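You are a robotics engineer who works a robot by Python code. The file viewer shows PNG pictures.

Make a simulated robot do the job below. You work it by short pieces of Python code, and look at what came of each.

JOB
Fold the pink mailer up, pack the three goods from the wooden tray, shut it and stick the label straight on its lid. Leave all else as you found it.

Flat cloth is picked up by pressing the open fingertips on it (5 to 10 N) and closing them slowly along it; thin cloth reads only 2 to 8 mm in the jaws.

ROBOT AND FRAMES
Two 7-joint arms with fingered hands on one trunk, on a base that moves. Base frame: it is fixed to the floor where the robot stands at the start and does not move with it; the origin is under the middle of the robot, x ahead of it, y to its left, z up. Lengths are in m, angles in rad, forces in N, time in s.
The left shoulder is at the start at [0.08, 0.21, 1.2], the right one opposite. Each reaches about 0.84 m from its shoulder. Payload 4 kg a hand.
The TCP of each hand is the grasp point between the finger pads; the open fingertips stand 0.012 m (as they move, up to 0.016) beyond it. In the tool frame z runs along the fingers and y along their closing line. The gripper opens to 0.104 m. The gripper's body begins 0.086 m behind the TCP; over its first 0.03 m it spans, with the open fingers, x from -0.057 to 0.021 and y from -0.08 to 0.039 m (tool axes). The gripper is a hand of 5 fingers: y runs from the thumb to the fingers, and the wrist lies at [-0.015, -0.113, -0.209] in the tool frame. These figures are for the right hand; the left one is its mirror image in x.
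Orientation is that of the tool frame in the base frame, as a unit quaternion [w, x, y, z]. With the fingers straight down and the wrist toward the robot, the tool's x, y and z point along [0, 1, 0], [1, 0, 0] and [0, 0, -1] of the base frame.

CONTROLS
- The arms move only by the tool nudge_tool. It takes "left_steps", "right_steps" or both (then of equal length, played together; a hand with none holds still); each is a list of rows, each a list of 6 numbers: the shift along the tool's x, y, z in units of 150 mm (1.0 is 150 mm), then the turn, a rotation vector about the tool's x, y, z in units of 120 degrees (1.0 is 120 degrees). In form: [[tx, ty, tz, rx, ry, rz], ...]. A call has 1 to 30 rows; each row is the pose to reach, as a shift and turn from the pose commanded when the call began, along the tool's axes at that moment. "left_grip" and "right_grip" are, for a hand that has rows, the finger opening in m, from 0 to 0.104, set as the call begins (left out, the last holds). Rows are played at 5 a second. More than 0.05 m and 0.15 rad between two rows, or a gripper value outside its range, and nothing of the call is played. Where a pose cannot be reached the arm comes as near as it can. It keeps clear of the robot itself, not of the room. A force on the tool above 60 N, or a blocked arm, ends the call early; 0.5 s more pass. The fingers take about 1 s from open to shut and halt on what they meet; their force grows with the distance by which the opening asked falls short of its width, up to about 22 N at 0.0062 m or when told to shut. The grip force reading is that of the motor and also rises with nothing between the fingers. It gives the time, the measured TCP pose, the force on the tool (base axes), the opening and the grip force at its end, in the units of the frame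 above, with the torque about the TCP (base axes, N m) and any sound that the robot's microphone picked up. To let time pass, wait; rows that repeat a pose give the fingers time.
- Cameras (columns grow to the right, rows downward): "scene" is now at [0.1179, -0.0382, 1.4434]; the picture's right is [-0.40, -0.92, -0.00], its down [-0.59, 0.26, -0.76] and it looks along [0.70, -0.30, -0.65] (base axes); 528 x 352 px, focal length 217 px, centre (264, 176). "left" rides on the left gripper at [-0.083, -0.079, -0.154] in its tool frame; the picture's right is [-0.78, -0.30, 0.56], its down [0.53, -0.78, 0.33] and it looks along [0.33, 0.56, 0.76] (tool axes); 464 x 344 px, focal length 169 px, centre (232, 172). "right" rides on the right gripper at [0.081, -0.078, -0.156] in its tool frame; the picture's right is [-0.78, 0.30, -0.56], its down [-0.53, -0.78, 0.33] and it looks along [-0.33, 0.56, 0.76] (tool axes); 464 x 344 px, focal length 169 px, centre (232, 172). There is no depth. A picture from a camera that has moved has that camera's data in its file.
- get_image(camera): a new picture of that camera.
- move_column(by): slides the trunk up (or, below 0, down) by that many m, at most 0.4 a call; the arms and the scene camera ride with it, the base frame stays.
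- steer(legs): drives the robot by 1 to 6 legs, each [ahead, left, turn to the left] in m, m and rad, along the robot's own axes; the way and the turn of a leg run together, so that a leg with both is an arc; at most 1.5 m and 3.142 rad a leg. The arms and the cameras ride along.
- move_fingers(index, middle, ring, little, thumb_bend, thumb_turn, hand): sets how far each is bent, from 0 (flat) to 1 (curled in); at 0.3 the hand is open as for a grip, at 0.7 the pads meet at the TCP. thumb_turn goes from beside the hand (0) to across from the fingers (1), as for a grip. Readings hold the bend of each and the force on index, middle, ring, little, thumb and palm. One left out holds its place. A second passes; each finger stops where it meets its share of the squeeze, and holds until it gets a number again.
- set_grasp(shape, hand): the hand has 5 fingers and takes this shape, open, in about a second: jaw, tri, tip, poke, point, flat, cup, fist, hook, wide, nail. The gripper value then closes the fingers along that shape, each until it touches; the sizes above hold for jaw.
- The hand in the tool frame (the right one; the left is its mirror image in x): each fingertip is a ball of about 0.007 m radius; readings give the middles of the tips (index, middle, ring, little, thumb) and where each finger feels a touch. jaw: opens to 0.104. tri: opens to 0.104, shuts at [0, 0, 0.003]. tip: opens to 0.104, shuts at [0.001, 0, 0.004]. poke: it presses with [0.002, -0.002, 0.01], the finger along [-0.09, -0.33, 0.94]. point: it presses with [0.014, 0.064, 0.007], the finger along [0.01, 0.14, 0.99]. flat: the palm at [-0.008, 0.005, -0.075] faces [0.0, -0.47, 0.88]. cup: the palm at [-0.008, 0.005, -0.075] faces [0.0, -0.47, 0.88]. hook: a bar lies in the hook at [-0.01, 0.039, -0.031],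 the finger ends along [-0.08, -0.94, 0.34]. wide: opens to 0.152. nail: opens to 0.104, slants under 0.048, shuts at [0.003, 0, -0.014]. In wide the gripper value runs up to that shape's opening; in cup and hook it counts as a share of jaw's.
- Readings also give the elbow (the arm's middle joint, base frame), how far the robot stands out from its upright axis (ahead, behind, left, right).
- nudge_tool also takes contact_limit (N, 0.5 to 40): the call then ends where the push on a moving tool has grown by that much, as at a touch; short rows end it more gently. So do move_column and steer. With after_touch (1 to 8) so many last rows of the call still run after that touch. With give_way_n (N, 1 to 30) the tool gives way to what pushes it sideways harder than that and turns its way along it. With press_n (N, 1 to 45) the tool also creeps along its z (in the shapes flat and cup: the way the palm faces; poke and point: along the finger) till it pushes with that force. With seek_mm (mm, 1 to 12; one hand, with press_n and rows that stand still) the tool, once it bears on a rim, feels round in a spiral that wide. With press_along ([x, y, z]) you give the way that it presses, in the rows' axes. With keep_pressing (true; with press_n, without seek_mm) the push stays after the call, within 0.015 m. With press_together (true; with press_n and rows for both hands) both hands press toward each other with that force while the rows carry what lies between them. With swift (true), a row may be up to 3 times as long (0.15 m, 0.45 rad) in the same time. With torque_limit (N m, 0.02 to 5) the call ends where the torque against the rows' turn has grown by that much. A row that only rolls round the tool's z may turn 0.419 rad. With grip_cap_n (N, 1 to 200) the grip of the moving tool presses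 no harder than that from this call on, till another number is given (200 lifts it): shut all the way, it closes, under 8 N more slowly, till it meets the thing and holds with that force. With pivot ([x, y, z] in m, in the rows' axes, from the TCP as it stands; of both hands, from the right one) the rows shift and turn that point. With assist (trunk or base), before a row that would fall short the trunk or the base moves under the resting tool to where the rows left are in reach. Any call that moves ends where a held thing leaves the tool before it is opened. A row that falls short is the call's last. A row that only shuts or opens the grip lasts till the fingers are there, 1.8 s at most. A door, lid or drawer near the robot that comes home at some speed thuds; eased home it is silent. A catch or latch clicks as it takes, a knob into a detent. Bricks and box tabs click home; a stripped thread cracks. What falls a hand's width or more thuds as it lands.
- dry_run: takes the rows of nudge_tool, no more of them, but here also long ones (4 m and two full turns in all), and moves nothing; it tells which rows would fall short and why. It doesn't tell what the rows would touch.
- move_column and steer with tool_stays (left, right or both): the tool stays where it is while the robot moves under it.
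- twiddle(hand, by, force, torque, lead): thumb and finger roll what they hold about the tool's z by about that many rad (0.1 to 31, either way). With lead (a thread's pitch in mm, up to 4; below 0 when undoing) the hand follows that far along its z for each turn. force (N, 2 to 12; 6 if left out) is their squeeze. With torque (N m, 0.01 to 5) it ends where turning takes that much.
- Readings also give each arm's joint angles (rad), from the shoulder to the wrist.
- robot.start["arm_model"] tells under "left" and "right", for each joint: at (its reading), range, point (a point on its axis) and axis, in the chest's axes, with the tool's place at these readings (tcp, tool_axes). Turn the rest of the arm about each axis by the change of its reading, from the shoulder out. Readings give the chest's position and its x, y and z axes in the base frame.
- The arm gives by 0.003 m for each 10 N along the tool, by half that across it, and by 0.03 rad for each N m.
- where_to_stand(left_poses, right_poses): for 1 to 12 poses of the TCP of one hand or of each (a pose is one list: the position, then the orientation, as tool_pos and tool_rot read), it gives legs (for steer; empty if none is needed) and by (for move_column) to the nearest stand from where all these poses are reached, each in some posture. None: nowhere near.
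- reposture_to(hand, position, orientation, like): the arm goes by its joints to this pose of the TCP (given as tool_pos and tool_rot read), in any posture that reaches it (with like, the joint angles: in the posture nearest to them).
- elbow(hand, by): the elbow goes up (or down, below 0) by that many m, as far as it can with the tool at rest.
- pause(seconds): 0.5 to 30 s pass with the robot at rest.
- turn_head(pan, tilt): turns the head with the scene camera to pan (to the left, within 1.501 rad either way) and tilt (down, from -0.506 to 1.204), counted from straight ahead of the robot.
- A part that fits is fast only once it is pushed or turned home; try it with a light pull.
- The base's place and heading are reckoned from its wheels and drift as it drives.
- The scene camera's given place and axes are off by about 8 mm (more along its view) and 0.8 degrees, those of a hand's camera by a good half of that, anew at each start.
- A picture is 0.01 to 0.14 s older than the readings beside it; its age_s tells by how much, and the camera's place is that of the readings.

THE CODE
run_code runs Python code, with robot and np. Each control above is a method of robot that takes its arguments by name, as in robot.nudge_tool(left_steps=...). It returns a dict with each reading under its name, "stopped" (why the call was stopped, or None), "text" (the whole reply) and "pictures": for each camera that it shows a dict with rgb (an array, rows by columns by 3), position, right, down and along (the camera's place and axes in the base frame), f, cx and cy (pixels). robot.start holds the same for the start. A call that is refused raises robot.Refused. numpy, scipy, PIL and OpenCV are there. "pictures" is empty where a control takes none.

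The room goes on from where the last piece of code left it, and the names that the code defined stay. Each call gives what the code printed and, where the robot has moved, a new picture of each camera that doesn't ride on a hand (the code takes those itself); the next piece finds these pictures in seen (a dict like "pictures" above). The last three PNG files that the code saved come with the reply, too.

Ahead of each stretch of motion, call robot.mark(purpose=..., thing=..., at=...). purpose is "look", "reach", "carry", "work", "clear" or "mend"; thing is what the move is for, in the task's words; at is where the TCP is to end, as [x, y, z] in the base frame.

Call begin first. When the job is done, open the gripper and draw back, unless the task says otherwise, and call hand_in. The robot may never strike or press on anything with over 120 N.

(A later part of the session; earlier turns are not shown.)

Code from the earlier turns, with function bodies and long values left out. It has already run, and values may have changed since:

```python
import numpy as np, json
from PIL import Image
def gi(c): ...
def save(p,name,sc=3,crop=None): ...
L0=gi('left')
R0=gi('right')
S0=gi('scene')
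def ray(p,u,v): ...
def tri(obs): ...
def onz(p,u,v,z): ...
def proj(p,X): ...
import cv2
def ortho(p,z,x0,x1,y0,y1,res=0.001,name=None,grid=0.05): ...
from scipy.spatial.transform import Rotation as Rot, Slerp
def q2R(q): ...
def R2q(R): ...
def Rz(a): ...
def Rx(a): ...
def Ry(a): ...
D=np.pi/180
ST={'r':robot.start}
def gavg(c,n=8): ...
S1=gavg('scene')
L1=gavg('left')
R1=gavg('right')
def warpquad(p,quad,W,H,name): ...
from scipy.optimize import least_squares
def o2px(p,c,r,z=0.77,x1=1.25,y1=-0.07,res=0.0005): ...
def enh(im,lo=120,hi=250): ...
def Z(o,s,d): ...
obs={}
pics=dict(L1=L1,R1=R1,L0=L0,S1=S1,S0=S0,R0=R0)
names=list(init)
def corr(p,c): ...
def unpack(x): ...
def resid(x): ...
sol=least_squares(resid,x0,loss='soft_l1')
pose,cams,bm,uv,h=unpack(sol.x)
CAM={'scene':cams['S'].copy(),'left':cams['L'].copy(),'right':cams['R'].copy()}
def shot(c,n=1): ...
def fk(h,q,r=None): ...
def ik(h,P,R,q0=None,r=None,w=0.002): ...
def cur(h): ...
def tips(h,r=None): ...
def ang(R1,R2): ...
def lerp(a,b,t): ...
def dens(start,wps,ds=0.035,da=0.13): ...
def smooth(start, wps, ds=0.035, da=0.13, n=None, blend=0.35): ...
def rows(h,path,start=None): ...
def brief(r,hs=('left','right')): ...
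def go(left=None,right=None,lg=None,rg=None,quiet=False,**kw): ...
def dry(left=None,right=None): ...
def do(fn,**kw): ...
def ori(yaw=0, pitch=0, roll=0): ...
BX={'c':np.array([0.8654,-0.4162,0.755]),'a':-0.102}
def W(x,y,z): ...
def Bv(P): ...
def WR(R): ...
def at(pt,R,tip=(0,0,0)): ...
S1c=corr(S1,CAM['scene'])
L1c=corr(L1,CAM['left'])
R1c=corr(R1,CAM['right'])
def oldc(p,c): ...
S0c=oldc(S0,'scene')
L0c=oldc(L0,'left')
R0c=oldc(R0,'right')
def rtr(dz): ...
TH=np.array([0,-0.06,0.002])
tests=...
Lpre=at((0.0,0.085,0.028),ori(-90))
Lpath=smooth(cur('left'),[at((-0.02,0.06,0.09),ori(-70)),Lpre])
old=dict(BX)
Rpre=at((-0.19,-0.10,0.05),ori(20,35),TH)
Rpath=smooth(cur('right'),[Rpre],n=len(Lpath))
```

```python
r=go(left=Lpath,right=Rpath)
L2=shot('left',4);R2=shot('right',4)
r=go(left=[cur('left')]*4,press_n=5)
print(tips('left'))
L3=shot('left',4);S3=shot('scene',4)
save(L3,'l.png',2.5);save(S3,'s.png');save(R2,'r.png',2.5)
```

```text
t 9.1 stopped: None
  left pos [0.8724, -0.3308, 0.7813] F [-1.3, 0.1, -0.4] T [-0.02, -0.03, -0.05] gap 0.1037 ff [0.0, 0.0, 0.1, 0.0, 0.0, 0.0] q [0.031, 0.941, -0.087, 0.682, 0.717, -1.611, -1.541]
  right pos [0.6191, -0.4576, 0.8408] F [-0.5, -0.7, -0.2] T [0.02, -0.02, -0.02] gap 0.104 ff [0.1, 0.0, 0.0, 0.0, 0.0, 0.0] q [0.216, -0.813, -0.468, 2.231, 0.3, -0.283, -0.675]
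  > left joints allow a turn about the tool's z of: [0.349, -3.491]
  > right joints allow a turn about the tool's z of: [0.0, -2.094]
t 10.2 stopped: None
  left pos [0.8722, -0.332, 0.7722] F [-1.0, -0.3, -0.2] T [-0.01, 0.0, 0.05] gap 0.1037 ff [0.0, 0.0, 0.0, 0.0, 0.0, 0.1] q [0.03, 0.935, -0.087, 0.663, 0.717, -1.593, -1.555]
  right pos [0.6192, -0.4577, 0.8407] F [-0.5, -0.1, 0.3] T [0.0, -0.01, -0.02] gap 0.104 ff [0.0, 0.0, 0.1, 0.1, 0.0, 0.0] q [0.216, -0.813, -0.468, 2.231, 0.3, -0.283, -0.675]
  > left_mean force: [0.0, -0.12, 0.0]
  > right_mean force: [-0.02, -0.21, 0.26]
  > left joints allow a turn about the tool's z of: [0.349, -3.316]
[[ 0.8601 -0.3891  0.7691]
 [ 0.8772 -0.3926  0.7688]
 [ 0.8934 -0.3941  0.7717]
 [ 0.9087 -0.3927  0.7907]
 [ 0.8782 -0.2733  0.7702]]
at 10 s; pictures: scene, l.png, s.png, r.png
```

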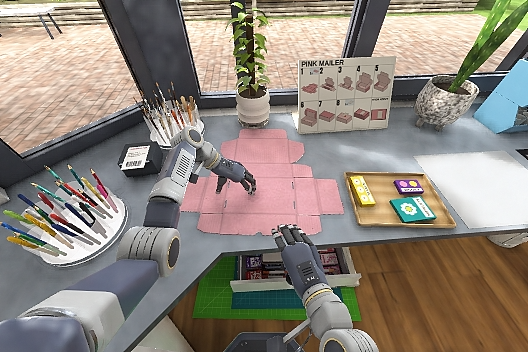

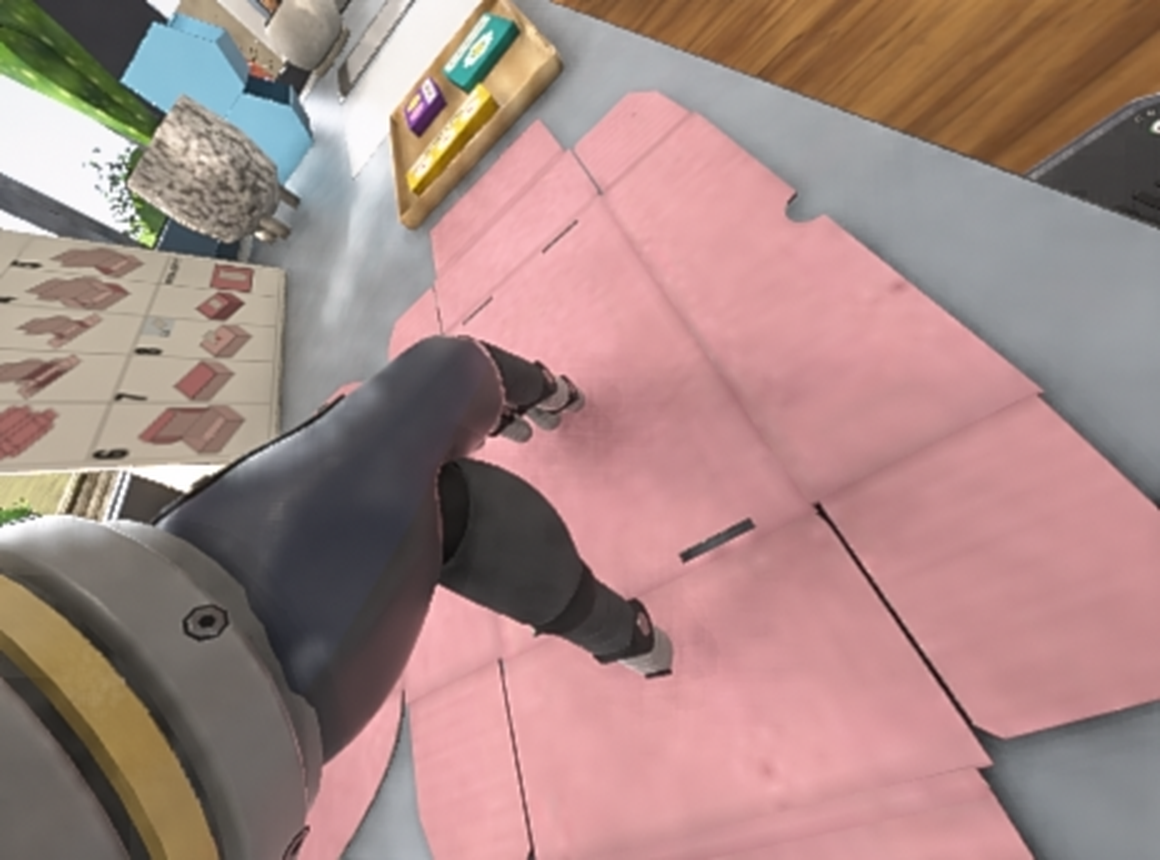

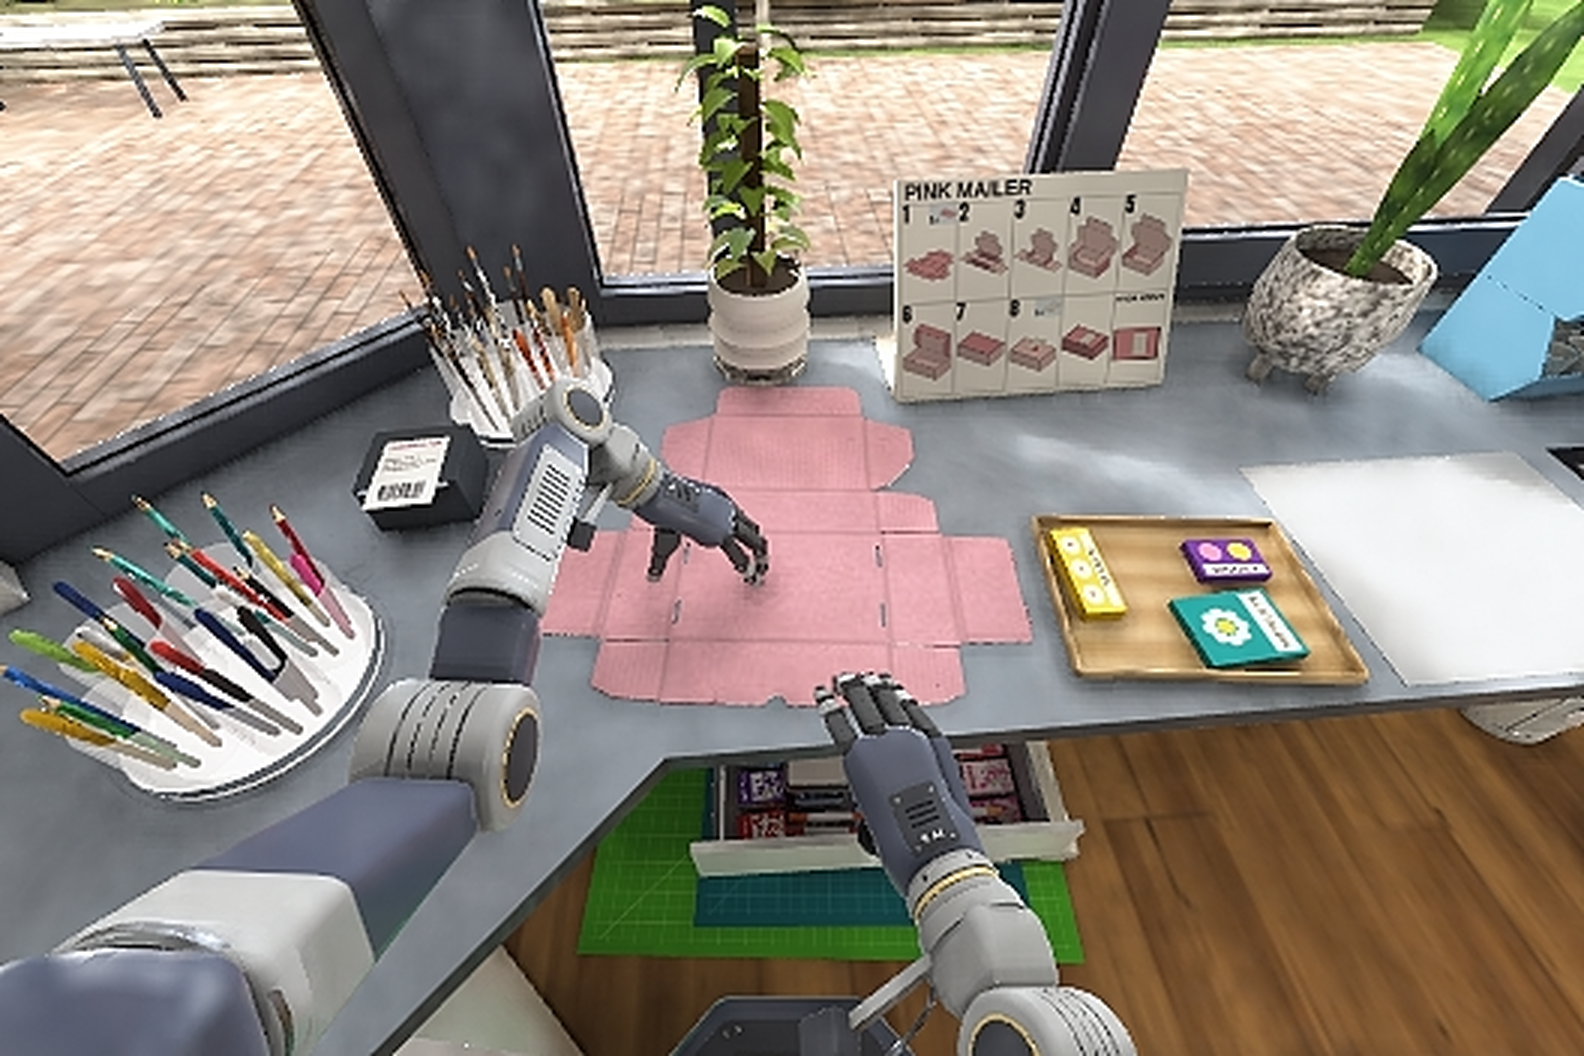

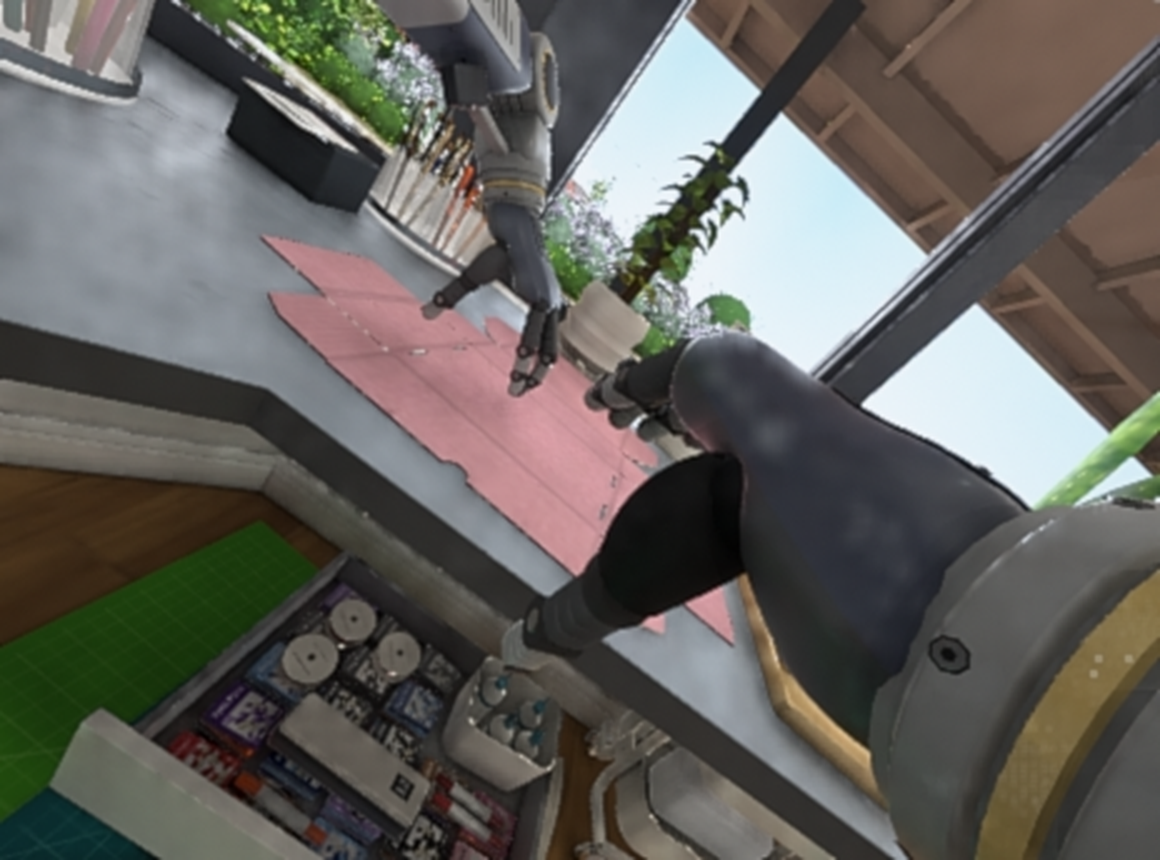

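```python
r=go(left=[cur('left')]*7,press_n=5,keep_pressing=True)
print(tips('left'), r['left_fingertips'])
L4=shot('left',4);R4=shot('right',4);S4=shot('scene',4);r4=r
save(L4,'l.png',3);save(R4,'r.png',7,(90,60,290,250))
```

```text
t 11.7 stopped: None
  left pos [0.8719, -0.3308, 0.7636] F [0.3, 1.0, 4.7] T [-0.24, 0.02, -0.01] gap 0.1033 ff [0.0, 4.2, 0.0, 0.0, 0.0, 0.0] q [0.03, 0.934, -0.084, 0.634, 0.723, -1.567, -1.58]
  right pos [0.6189, -0.4576, 0.8407] F [-0.5, 0.2, 0.5] T [-0.01, 0.0, 0.03] gap 0.104 ff [0.0, 0.0, 0.0, 0.0, 0.1, 0.0] q [0.216, -0.813, -0.468, 2.229, 0.3, -0.284, -0.674]
  > left_mean force: [0.26, 0.24, 1.14]
  > left_still pressing with: 5
  > left_touch: [-, [0.0102, 0.0619, 0.011], -, -, -]
  > right_mean force: [0.13, -0.06, -0.08]
  > left joints allow a turn about the tool's z of: [0.349, -3.316]
[[ 0.8597 -0.3879  0.7611]
 [ 0.8768 -0.3915  0.7608]
 [ 0.893  -0.3929  0.7638]
 [ 0.9082 -0.3914  0.7829]
 [ 0.878  -0.2721  0.761 ]] [[-0.0062, 0.058, 0.0031], [0.0112, 0.0598, 0.0034], [0.0274, 0.0596, 0.0004], [0.0424, 0.0567, -0.0187], [0.0, -0.059, 0.002]]
at 12 s; pictures: scene, l.png, r.png
```

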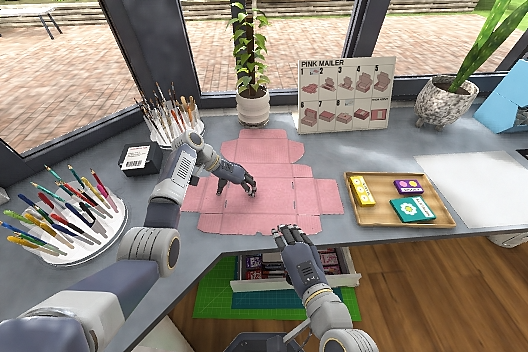

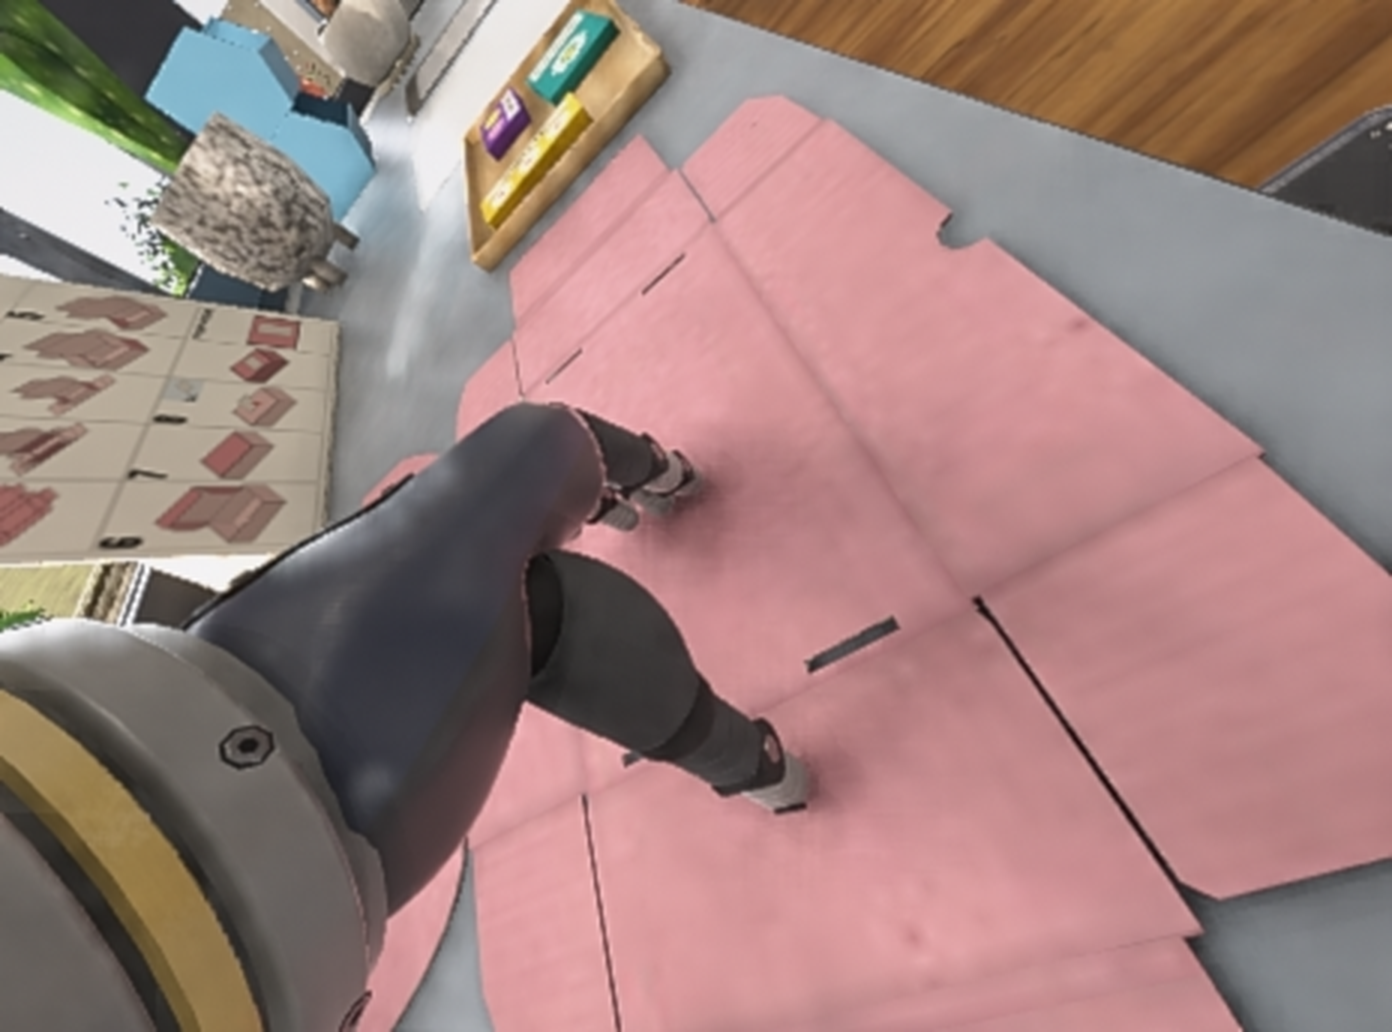

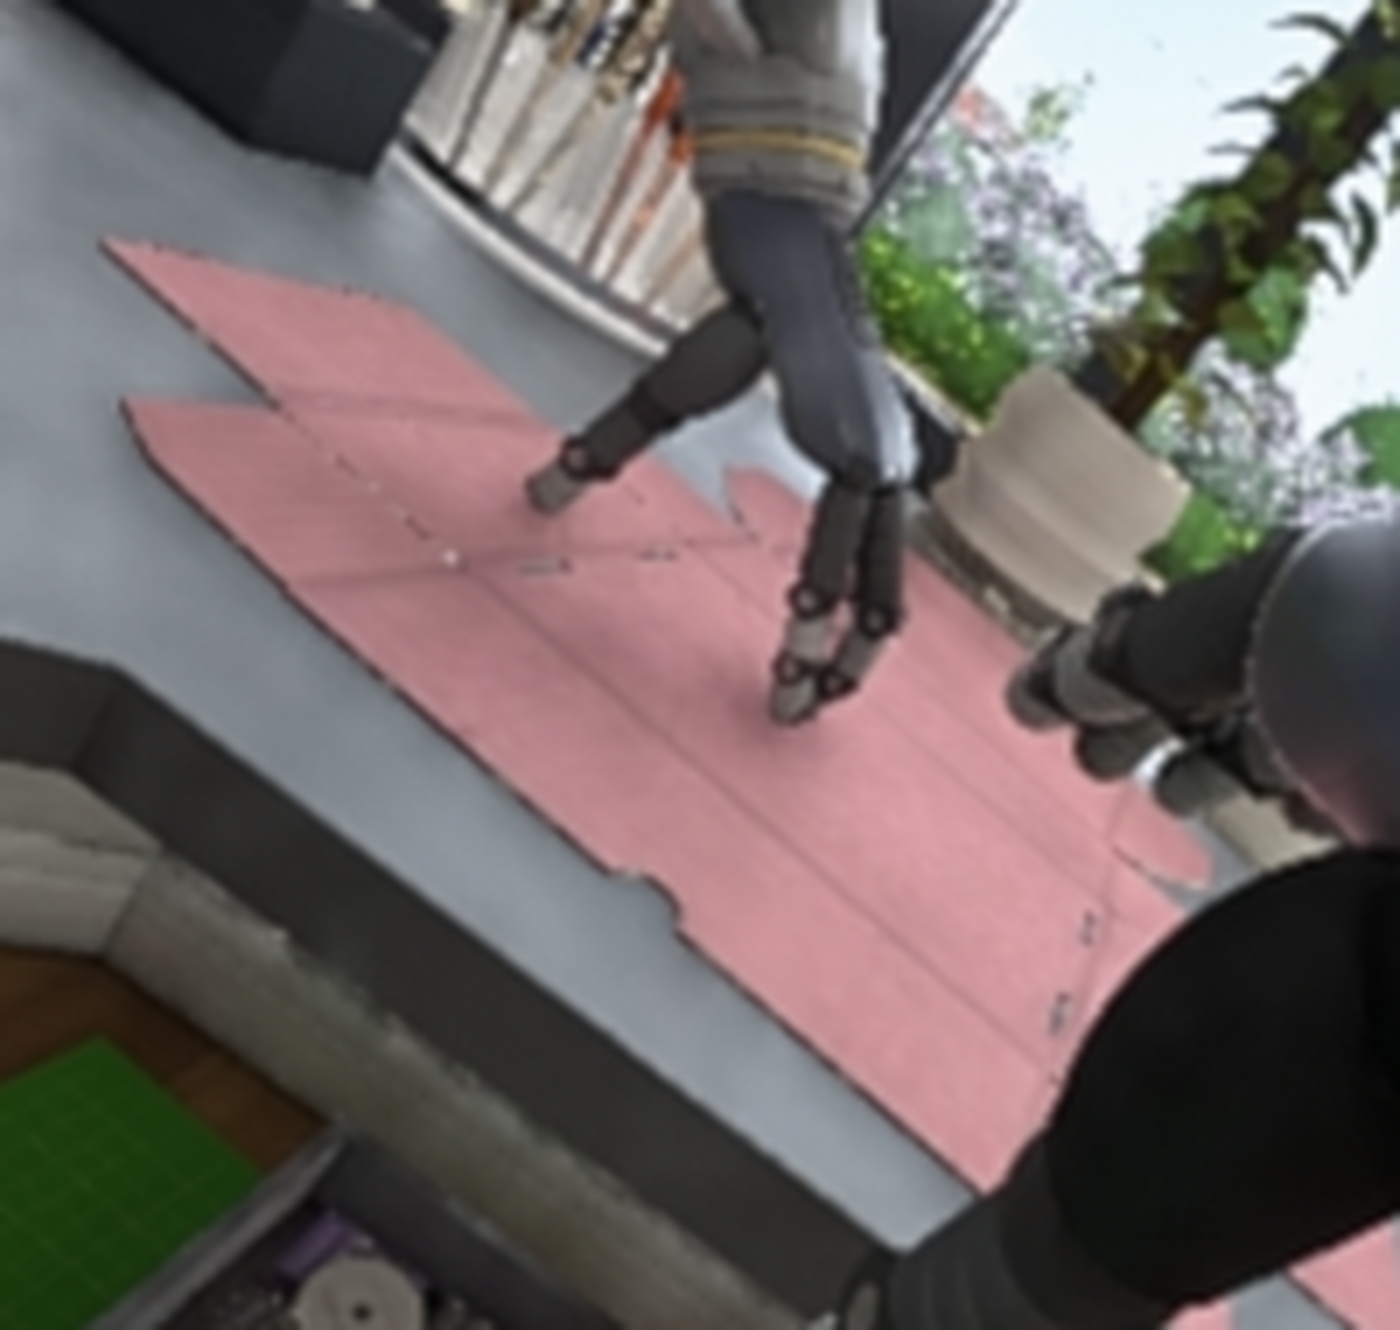

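```python
save(S4,'c1.png',8,(175,120,350,245))
save(L4,'c2.png',8,(140,20,340,160))
save(L4,'c3.png',7,(260,130,464,344))
```

```text
at 12 s; pictures: c1.png, c2.png, c3.png
```

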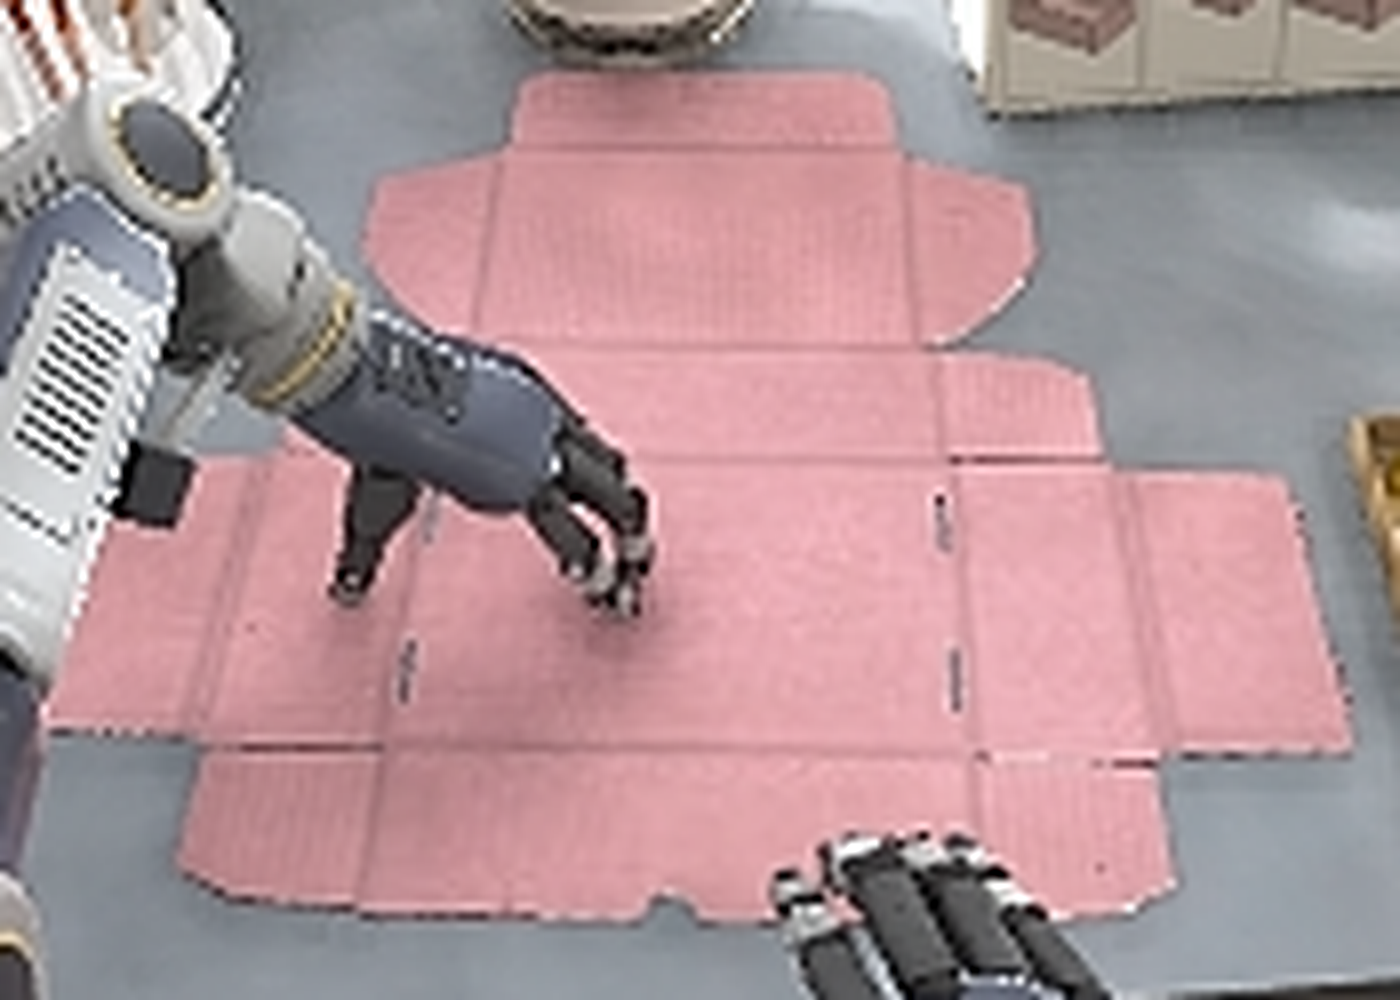

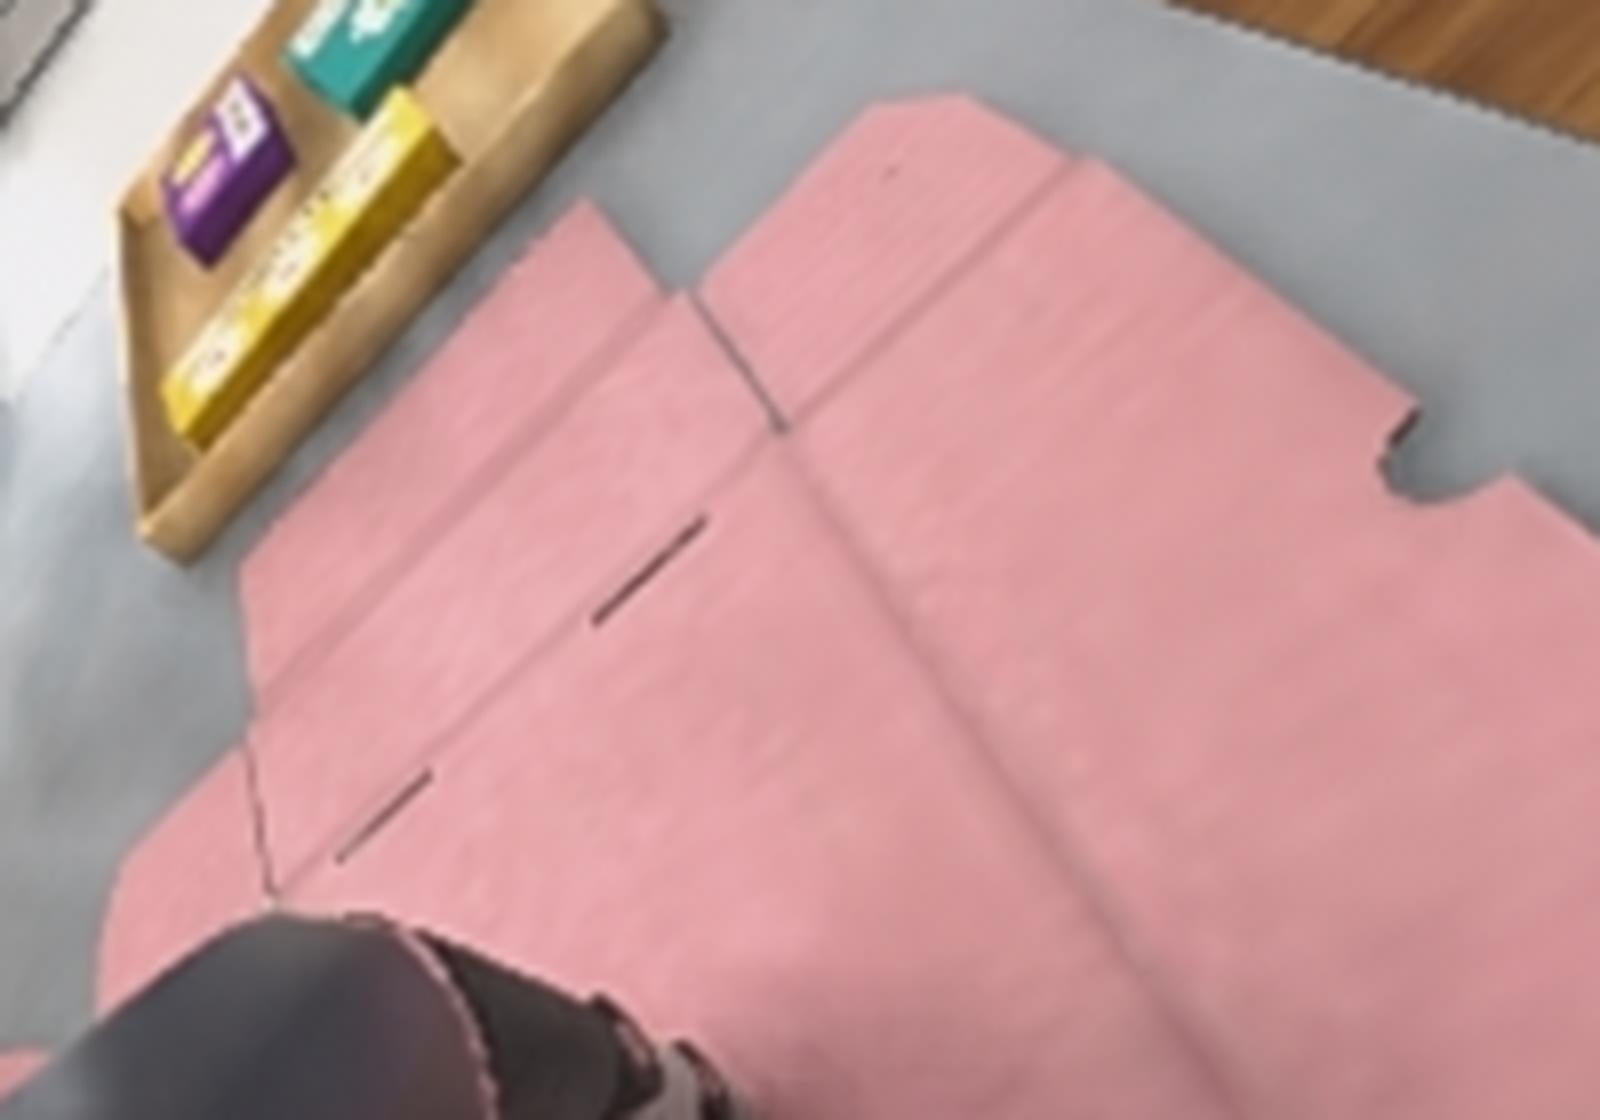

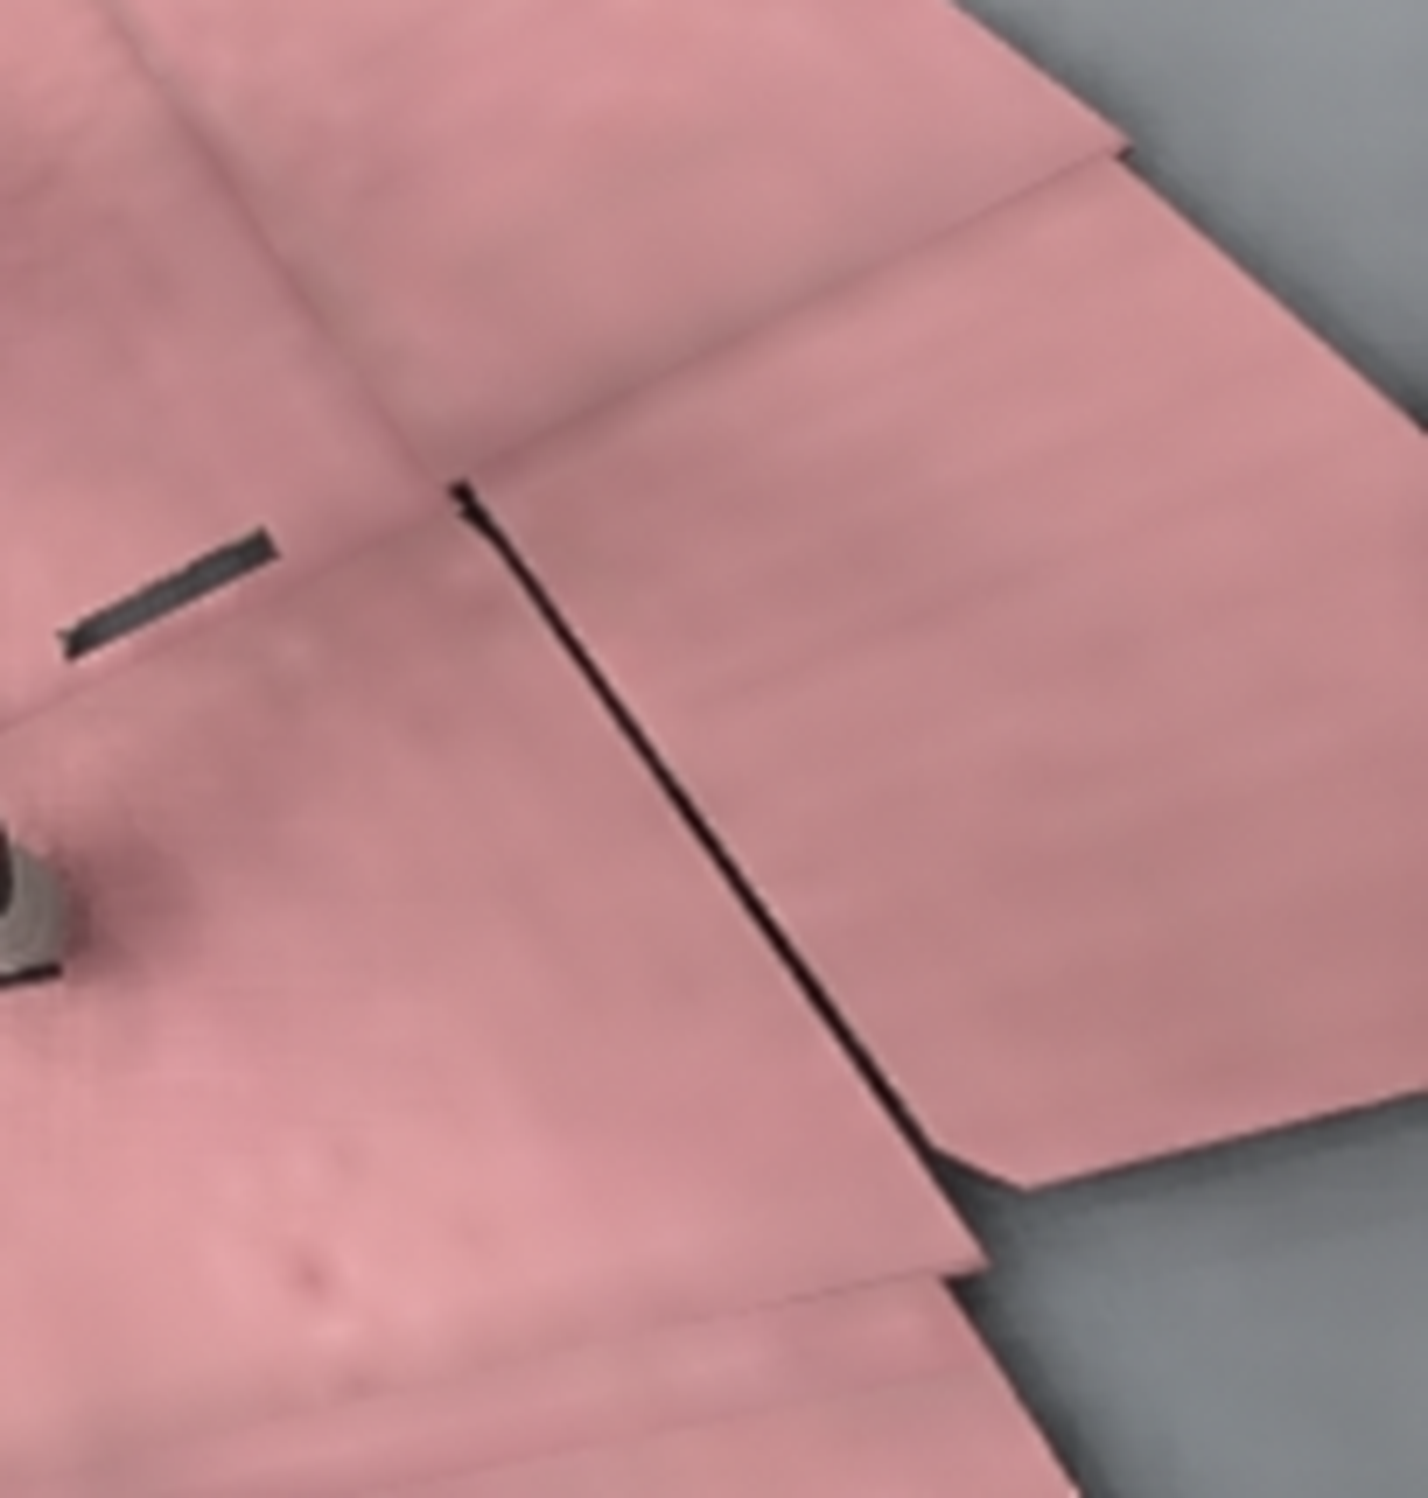

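```python
def uncorr(p,c):
    Rn=np.stack([p['right'],p['down'],p['along']],1);Rc=Rn@Rot.from_rotvec(-c[:3]).as_matrix()
    q=dict(p);q['position']=p['position']-Rc@c[3:6];q['right'],q['down'],q['along']=Rc.T;return q
pics['L4']=uncorr(L4,CAM['left']);pics['R4']=uncorr(R4,CAM['right']);pics['S4']=uncorr(S4,CAM['scene'])
obs['L4']=Z((140,20),8,dict(inR=(586,197),ifR=(238,568),sfR=(650,571),sbR=(384,816),cfR=(783,432),cbR=(273,893),fwR=(1097,157),efR=(873,100),ecR=(963,91),spR=(888,172),ebR=(122,862)))
obs['L4'].update(Z((260,130),7,dict(sfL=(168,593),cfL=(458,490),fwL=(1131,148))));obs['L4']['cbL']=(585/3,794/3)
obs['R4']=Z((90,60),7,dict(inL=(100,241),ifL=(412,307),efL=(121,402),ecL=(153,462),fwL=(288,585),sfL=(545,568),sbL=(657,555),sbR=(1089,930),sfR=(1060,1015)))
obs['S4']=Z((175,120),8,dict(inR=(1356,752),ifR=(1288,477),sfL=(407,672),sfR=(956,680),sbR=(943,524),cfL=(385,745),cfR=(974,753),cbR=(950,460),efL=(176,868),efR=(1178,885),fwL=(360,913),spR=(1100,868),ebR=(1090,377),w1L=(374,181),w2L=(360,251),w1R=(1028,186),w2R=(1041,257),ltL=(503,148),ltR=(905,151)))
def resid2(x):
    r=resid(x);pose,cams,bm,uv,h=unpack(x)
    return np.r_[r,(pose[2]-0.753)/0.001,np.array(list(h.values()))/0.003]
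sol=least_squares(resid2,sol.x,loss='soft_l1');pose,cams,bm,uv,h=unpack(sol.x)
sd=np.sqrt(np.diag(np.linalg.inv(sol.jac.T@sol.jac)))
print(pose,sd[:4],cams,bm,np.sqrt(np.mean(sol.fun**2)))
for n in names: print(n,uv[n],[round(float(h.get(n+s,0))*1000,1) for s in 'LR'])
CAM={'scene':cams['S'].copy(),'left':cams['L'].copy(),'right':cams['R'].copy()}
BX['c']=np.array([pose[0],pose[1],0.751]);BX['a']=pose[3]
S4=corr(pics['S4'],CAM['scene']);L4=corr(pics['L4'],CAM['left']);R4=corr(pics['R4'],CAM['right']);L1c=corr(L1,CAM['left']);R1c=corr(R1,CAM['right']);S1c=corr(S1,CAM['scene'])
def boxview(p,z,x0,x1,y0,y1,res,name,grid=0.02):
    q=dict(p);q['position']=Bv(p['position'])
    for k in('right','down','along'):q[k]=p[k]@Rz(BX['a'])
    return ortho(q,z,x0,x1,y0,y1,res,name,grid)
boxview(L1c,0.002,-0.17,0.39,-0.3,0.04,0.0004,'o1.png')
boxview(L4,0.002,-0.17,0.1,-0.04,0.24,0.00025,'o2.png',0.01)
```

```text
[ 0.872  -0.4177  0.7527 -0.1009] [0.0004 0.0004 0.0009 0.0019] {'S': array([ 0.0037,  0.0011,  0.0037,  0.0021, -0.0112,  0.0184]), 'L': array([-0.0021, -0.0014,  0.0004, -0.0094,  0.003 ,  0.0048]), 'R': array([-0.0012, -0.0012,  0.0039,  0.0058,  0.0021,  0.0021])} [ 0.008   0.0012 -0.0085] 0.6569475161848619
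if [0.075  0.2811] [-1.1, -0.4]
in [-0.0741  0.2801] [-0.5, -0.2]
sf [-0.0425  0.1178] [0.0, 0.0]
sb [0.0425 0.1181] [0.0, 0.0]
cf [-0.0809  0.1225] [0.0, 0.0]
cb [0.0809 0.1226] [0.0, 0.0]
ef [-0.137   0.1967] [-1.2, 0.8]
ec [-0.1498  0.1717] [-1.3, 0.4]
fw [-0.1543  0.1219] [-0.1, -0.8]
sp [-0.1295  0.1683] [0.0, 0.5]
eb [0.1387 0.1968] [-1.0, -0.5]
w1 [0.284  0.1801] [-2.3, -1.3]
w2 [0.2231 0.1803] [0.4, -0.5]
lt [0.3105 0.1123] [-1.3, -0.1]
at 12 s; pictures: o1.png, o2.png
```

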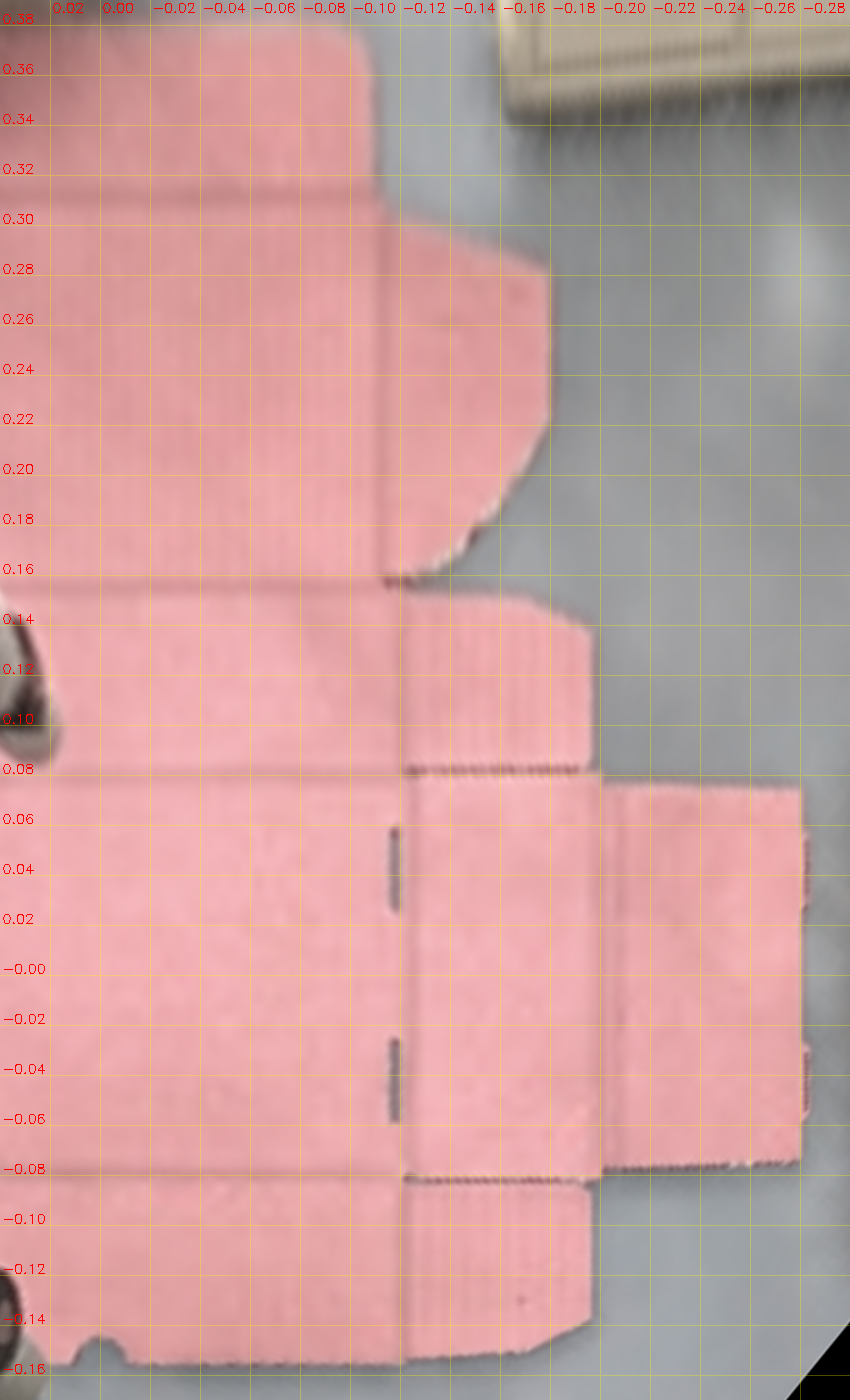

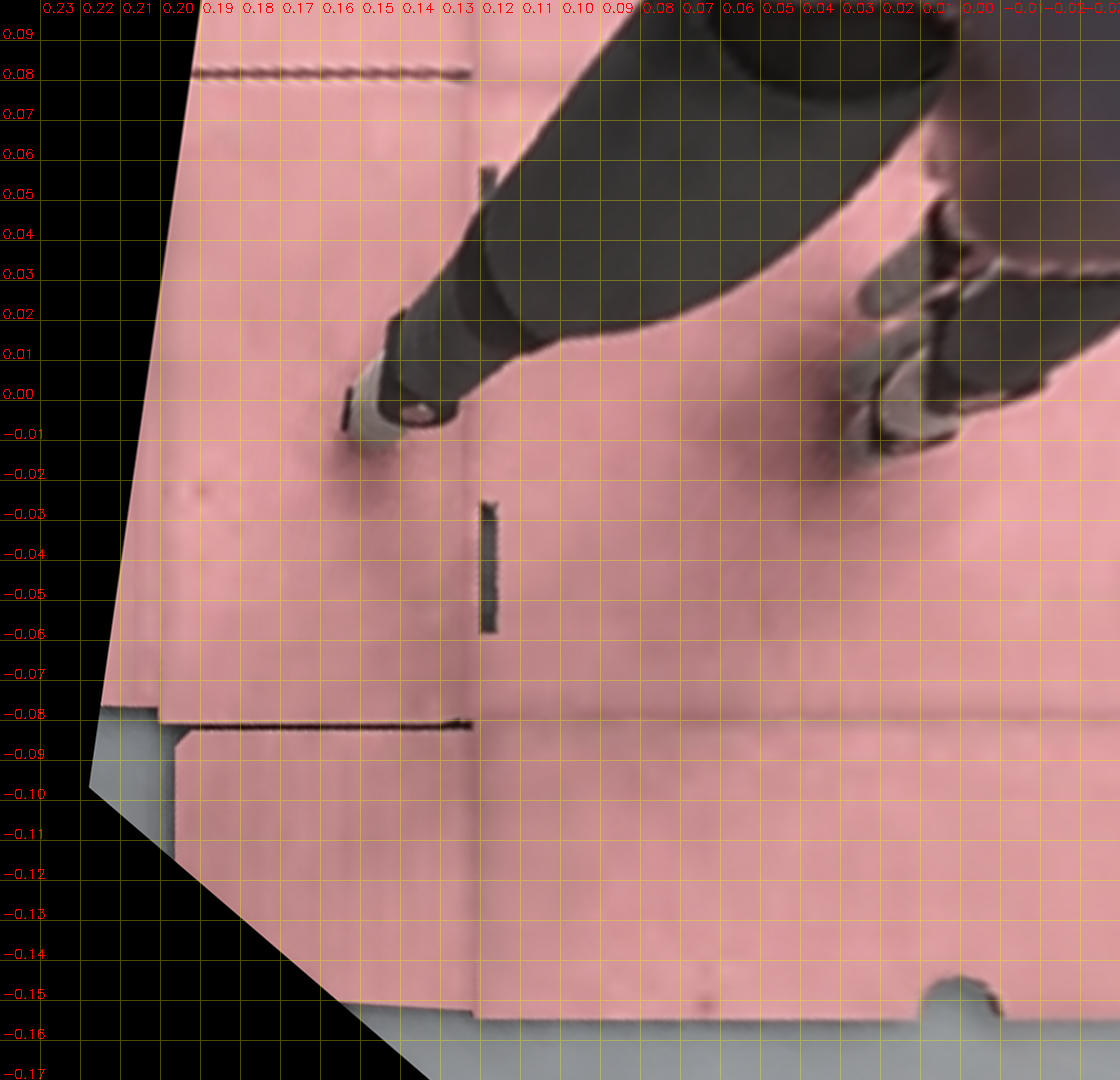

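```python
print('edge',onz(L1c,1390/3,578/3,0.751),onz(R1c,0,247/3,0.751),onz(L4,140+1400/8,20+72/8,0.751))
# panel model
a_,b_=0.079,0.124
def panels(A):
    g=lambda k:A.get(k,0)*D
    def H(p,ax,th):
        T=np.eye(4);R=Rot.from_rotvec(np.array(ax,float)*th).as_matrix();p=np.array([p[0],p[1],0.001]);T[:3,:3]=R;T[:3,3]=p-R@p;return T
    P={};I=np.eye(4)
    P['base']=(I,[(-a_,-b_),(a_,-b_),(a_,b_),(-a_,b_)])
    Tf=H((-a_,0),(0,1,0),g('f'));Tb=H((a_,0),(0,-1,0),g('b'))
    P['f']=(Tf,[(-a_,-.122),(-.155,-.122),(-.155,.122),(-a_,.122)])
    P['b']=(Tb,[(a_,-.122),(.155,-.122),(.155,.122),(a_,.122)])
    Tl=Tb@H((.155,0),(0,-1,0),g('l'));P['l']=(Tl,[(.155,-.1125),(.311,-.1125),(.311,.1125),(.155,.1125)])
    Tt=Tl@H((.311,0),(0,-1,0),g('t'));P['t']=(Tt,[(.311,-.11),(.366,-.109),(.378,-.097),(.378,.097),(.366,.109),(.311,.11)])
    for s,n in((1,'L'),(-1,'R')):
        e=[(.0825,.121),(.0825,.192),(.087,.1965),(.138,.1965),(.150,.171),(.153,.121)]
        P['ef'+n]=(Tf@H((0,s*.121),(s,0,0),g('ef'+n)),[(-x,s*y) for x,y in e])
        P['eb'+n]=(Tb@H((0,s*.121),(s,0,0),g('eb'+n)),[(x,s*y) for x,y in e])
        T1=H((0,s*b_),(s,0,0),g('s'+n));P['s'+n]=(T1,[(-.081,s*b_),(-.081,s*.2005),(.081,s*.2005),(.081,s*b_)])
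        T2=T1@H((0,s*.2005),(s,0,0),g('p'+n));P['p'+n]=(T2,[(-.077,s*.2005),(-.077,s*.2075),(.077,s*.2075),(.077,s*.2005)])
        T3=T2@H((0,s*.2075),(s,0,0),g('i'+n));P['i'+n]=(T3,[(-.077,s*.2075),(-.0745,s*.281),(.0745,s*.281),(.077,s*.2075)])
        P['w'+n]=(Tl@H((0,s*.1125),(s,0,0),g('w'+n)),[(.158,s*.1125),(.160,s*.128),(.168,s*.141),(.19,s*.161),(.208,s*.173),(.223,s*.18),(.284,s*.18),(.306,s*.1125)])
    return P
def ppt(A,k,x,y,z=0.001): return (panels(A)[k][0]@np.array([x,y,z,1]))[:3]
def overlay(p,A,name,sc=3,crop=None,only=None,extra=None,alpha=0.6):
    im=Image.fromarray(p['rgb']);crop=crop or (0,0,im.width,im.height);im=im.crop(crop)
    im=np.array(im.resize((int(im.width*sc),int(im.height*sc)),Image.LANCZOS));ov=im.copy()
    def px(P): return (proj(p,P)-crop[:2])*sc-0.5
    for k,(T,poly) in panels(A).items():
        if only and k not in only: continue
        V=[W(*(T@np.array([x,y,0.001,1]))[:3]) for x,y in poly]
        for i in range(len(V)):
            a,b=V[i],V[(i+1)%len(V)]
            if min((a-p['position'])@p['along'],(b-p['position'])@p['along'])<0.01: continue
            cv2.line(ov,tuple(int(round(v*16)) for v in px(a)),tuple(int(round(v*16)) for v in px(b)),(0,255,0),1,cv2.LINE_AA,4)
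    for P in (extra if extra is not None else []): cv2.circle(ov,tuple(int(round(v)) for v in px(P)),4,(255,255,0),1)
    im=cv2.addWeighted(im,1-alpha,ov,alpha,0)
    if name: Image.fromarray(im).save(name)
    return im
p0,R0_=cur('left');Rt=R0_@Rx(-0.7*D);dv=np.array([0.775,-0.39,0.751])-BX['c']
robot.mark(purpose='carry',thing='pink mailer',at=[float(v) for v in p0+dv])
ts=[0,0.03,0.11,0.24,0.41,0.59,0.76,0.89,0.97,1,1]
r=go(left=[(p0+dv*t,Rt) for t in ts],press_n=6,keep_pressing=True)
BX['c']=BX['c']+np.r_[(cur('left')[0]-p0)[:2],0]
S=shot('scene',2);L=shot('left',2);R=shot('right',2)
overlay(S,{},'s.png',6,(150,110,380,290));overlay(L,{},'l.png');overlay(R,{},'r.png')
```

```text
edge [ 0.6725 -0.6707  0.751 ] [ 0.672  -0.4179  0.751 ] [ 0.6734 -0.4755  0.751 ]
t 14.2 stopped: None
  left pos [0.7776, -0.3043, 0.763] F [3.8, -0.4, 6.8] T [-0.39, -0.05, 0.08] gap 0.0985 ff [0.0, 6.4, 0.0, 0.0, 0.5, 0.1] q [0.105, 0.562, -0.075, 1.232, 0.726, -1.768, -1.477]
  right pos [0.619, -0.4577, 0.8408] F [1.0, -0.2, 0.4] T [0.0, -0.01, 0.01] gap 0.104 ff [0.0, 0.0, 0.1, 0.0, 0.0, 0.1] q [0.218, -0.812, -0.468, 2.229, 0.3, -0.284, -0.674]
  > left_still pressing with: 6
  > left_touch: [-, [0.0085, 0.0617, 0.013], -, -, [0.0002, -0.0604, 0.01]]
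  > left joints allow a turn about the tool's z of: [1.92, -4.538]
at 14 s; pictures: scene, s.png, l.png, r.png
```

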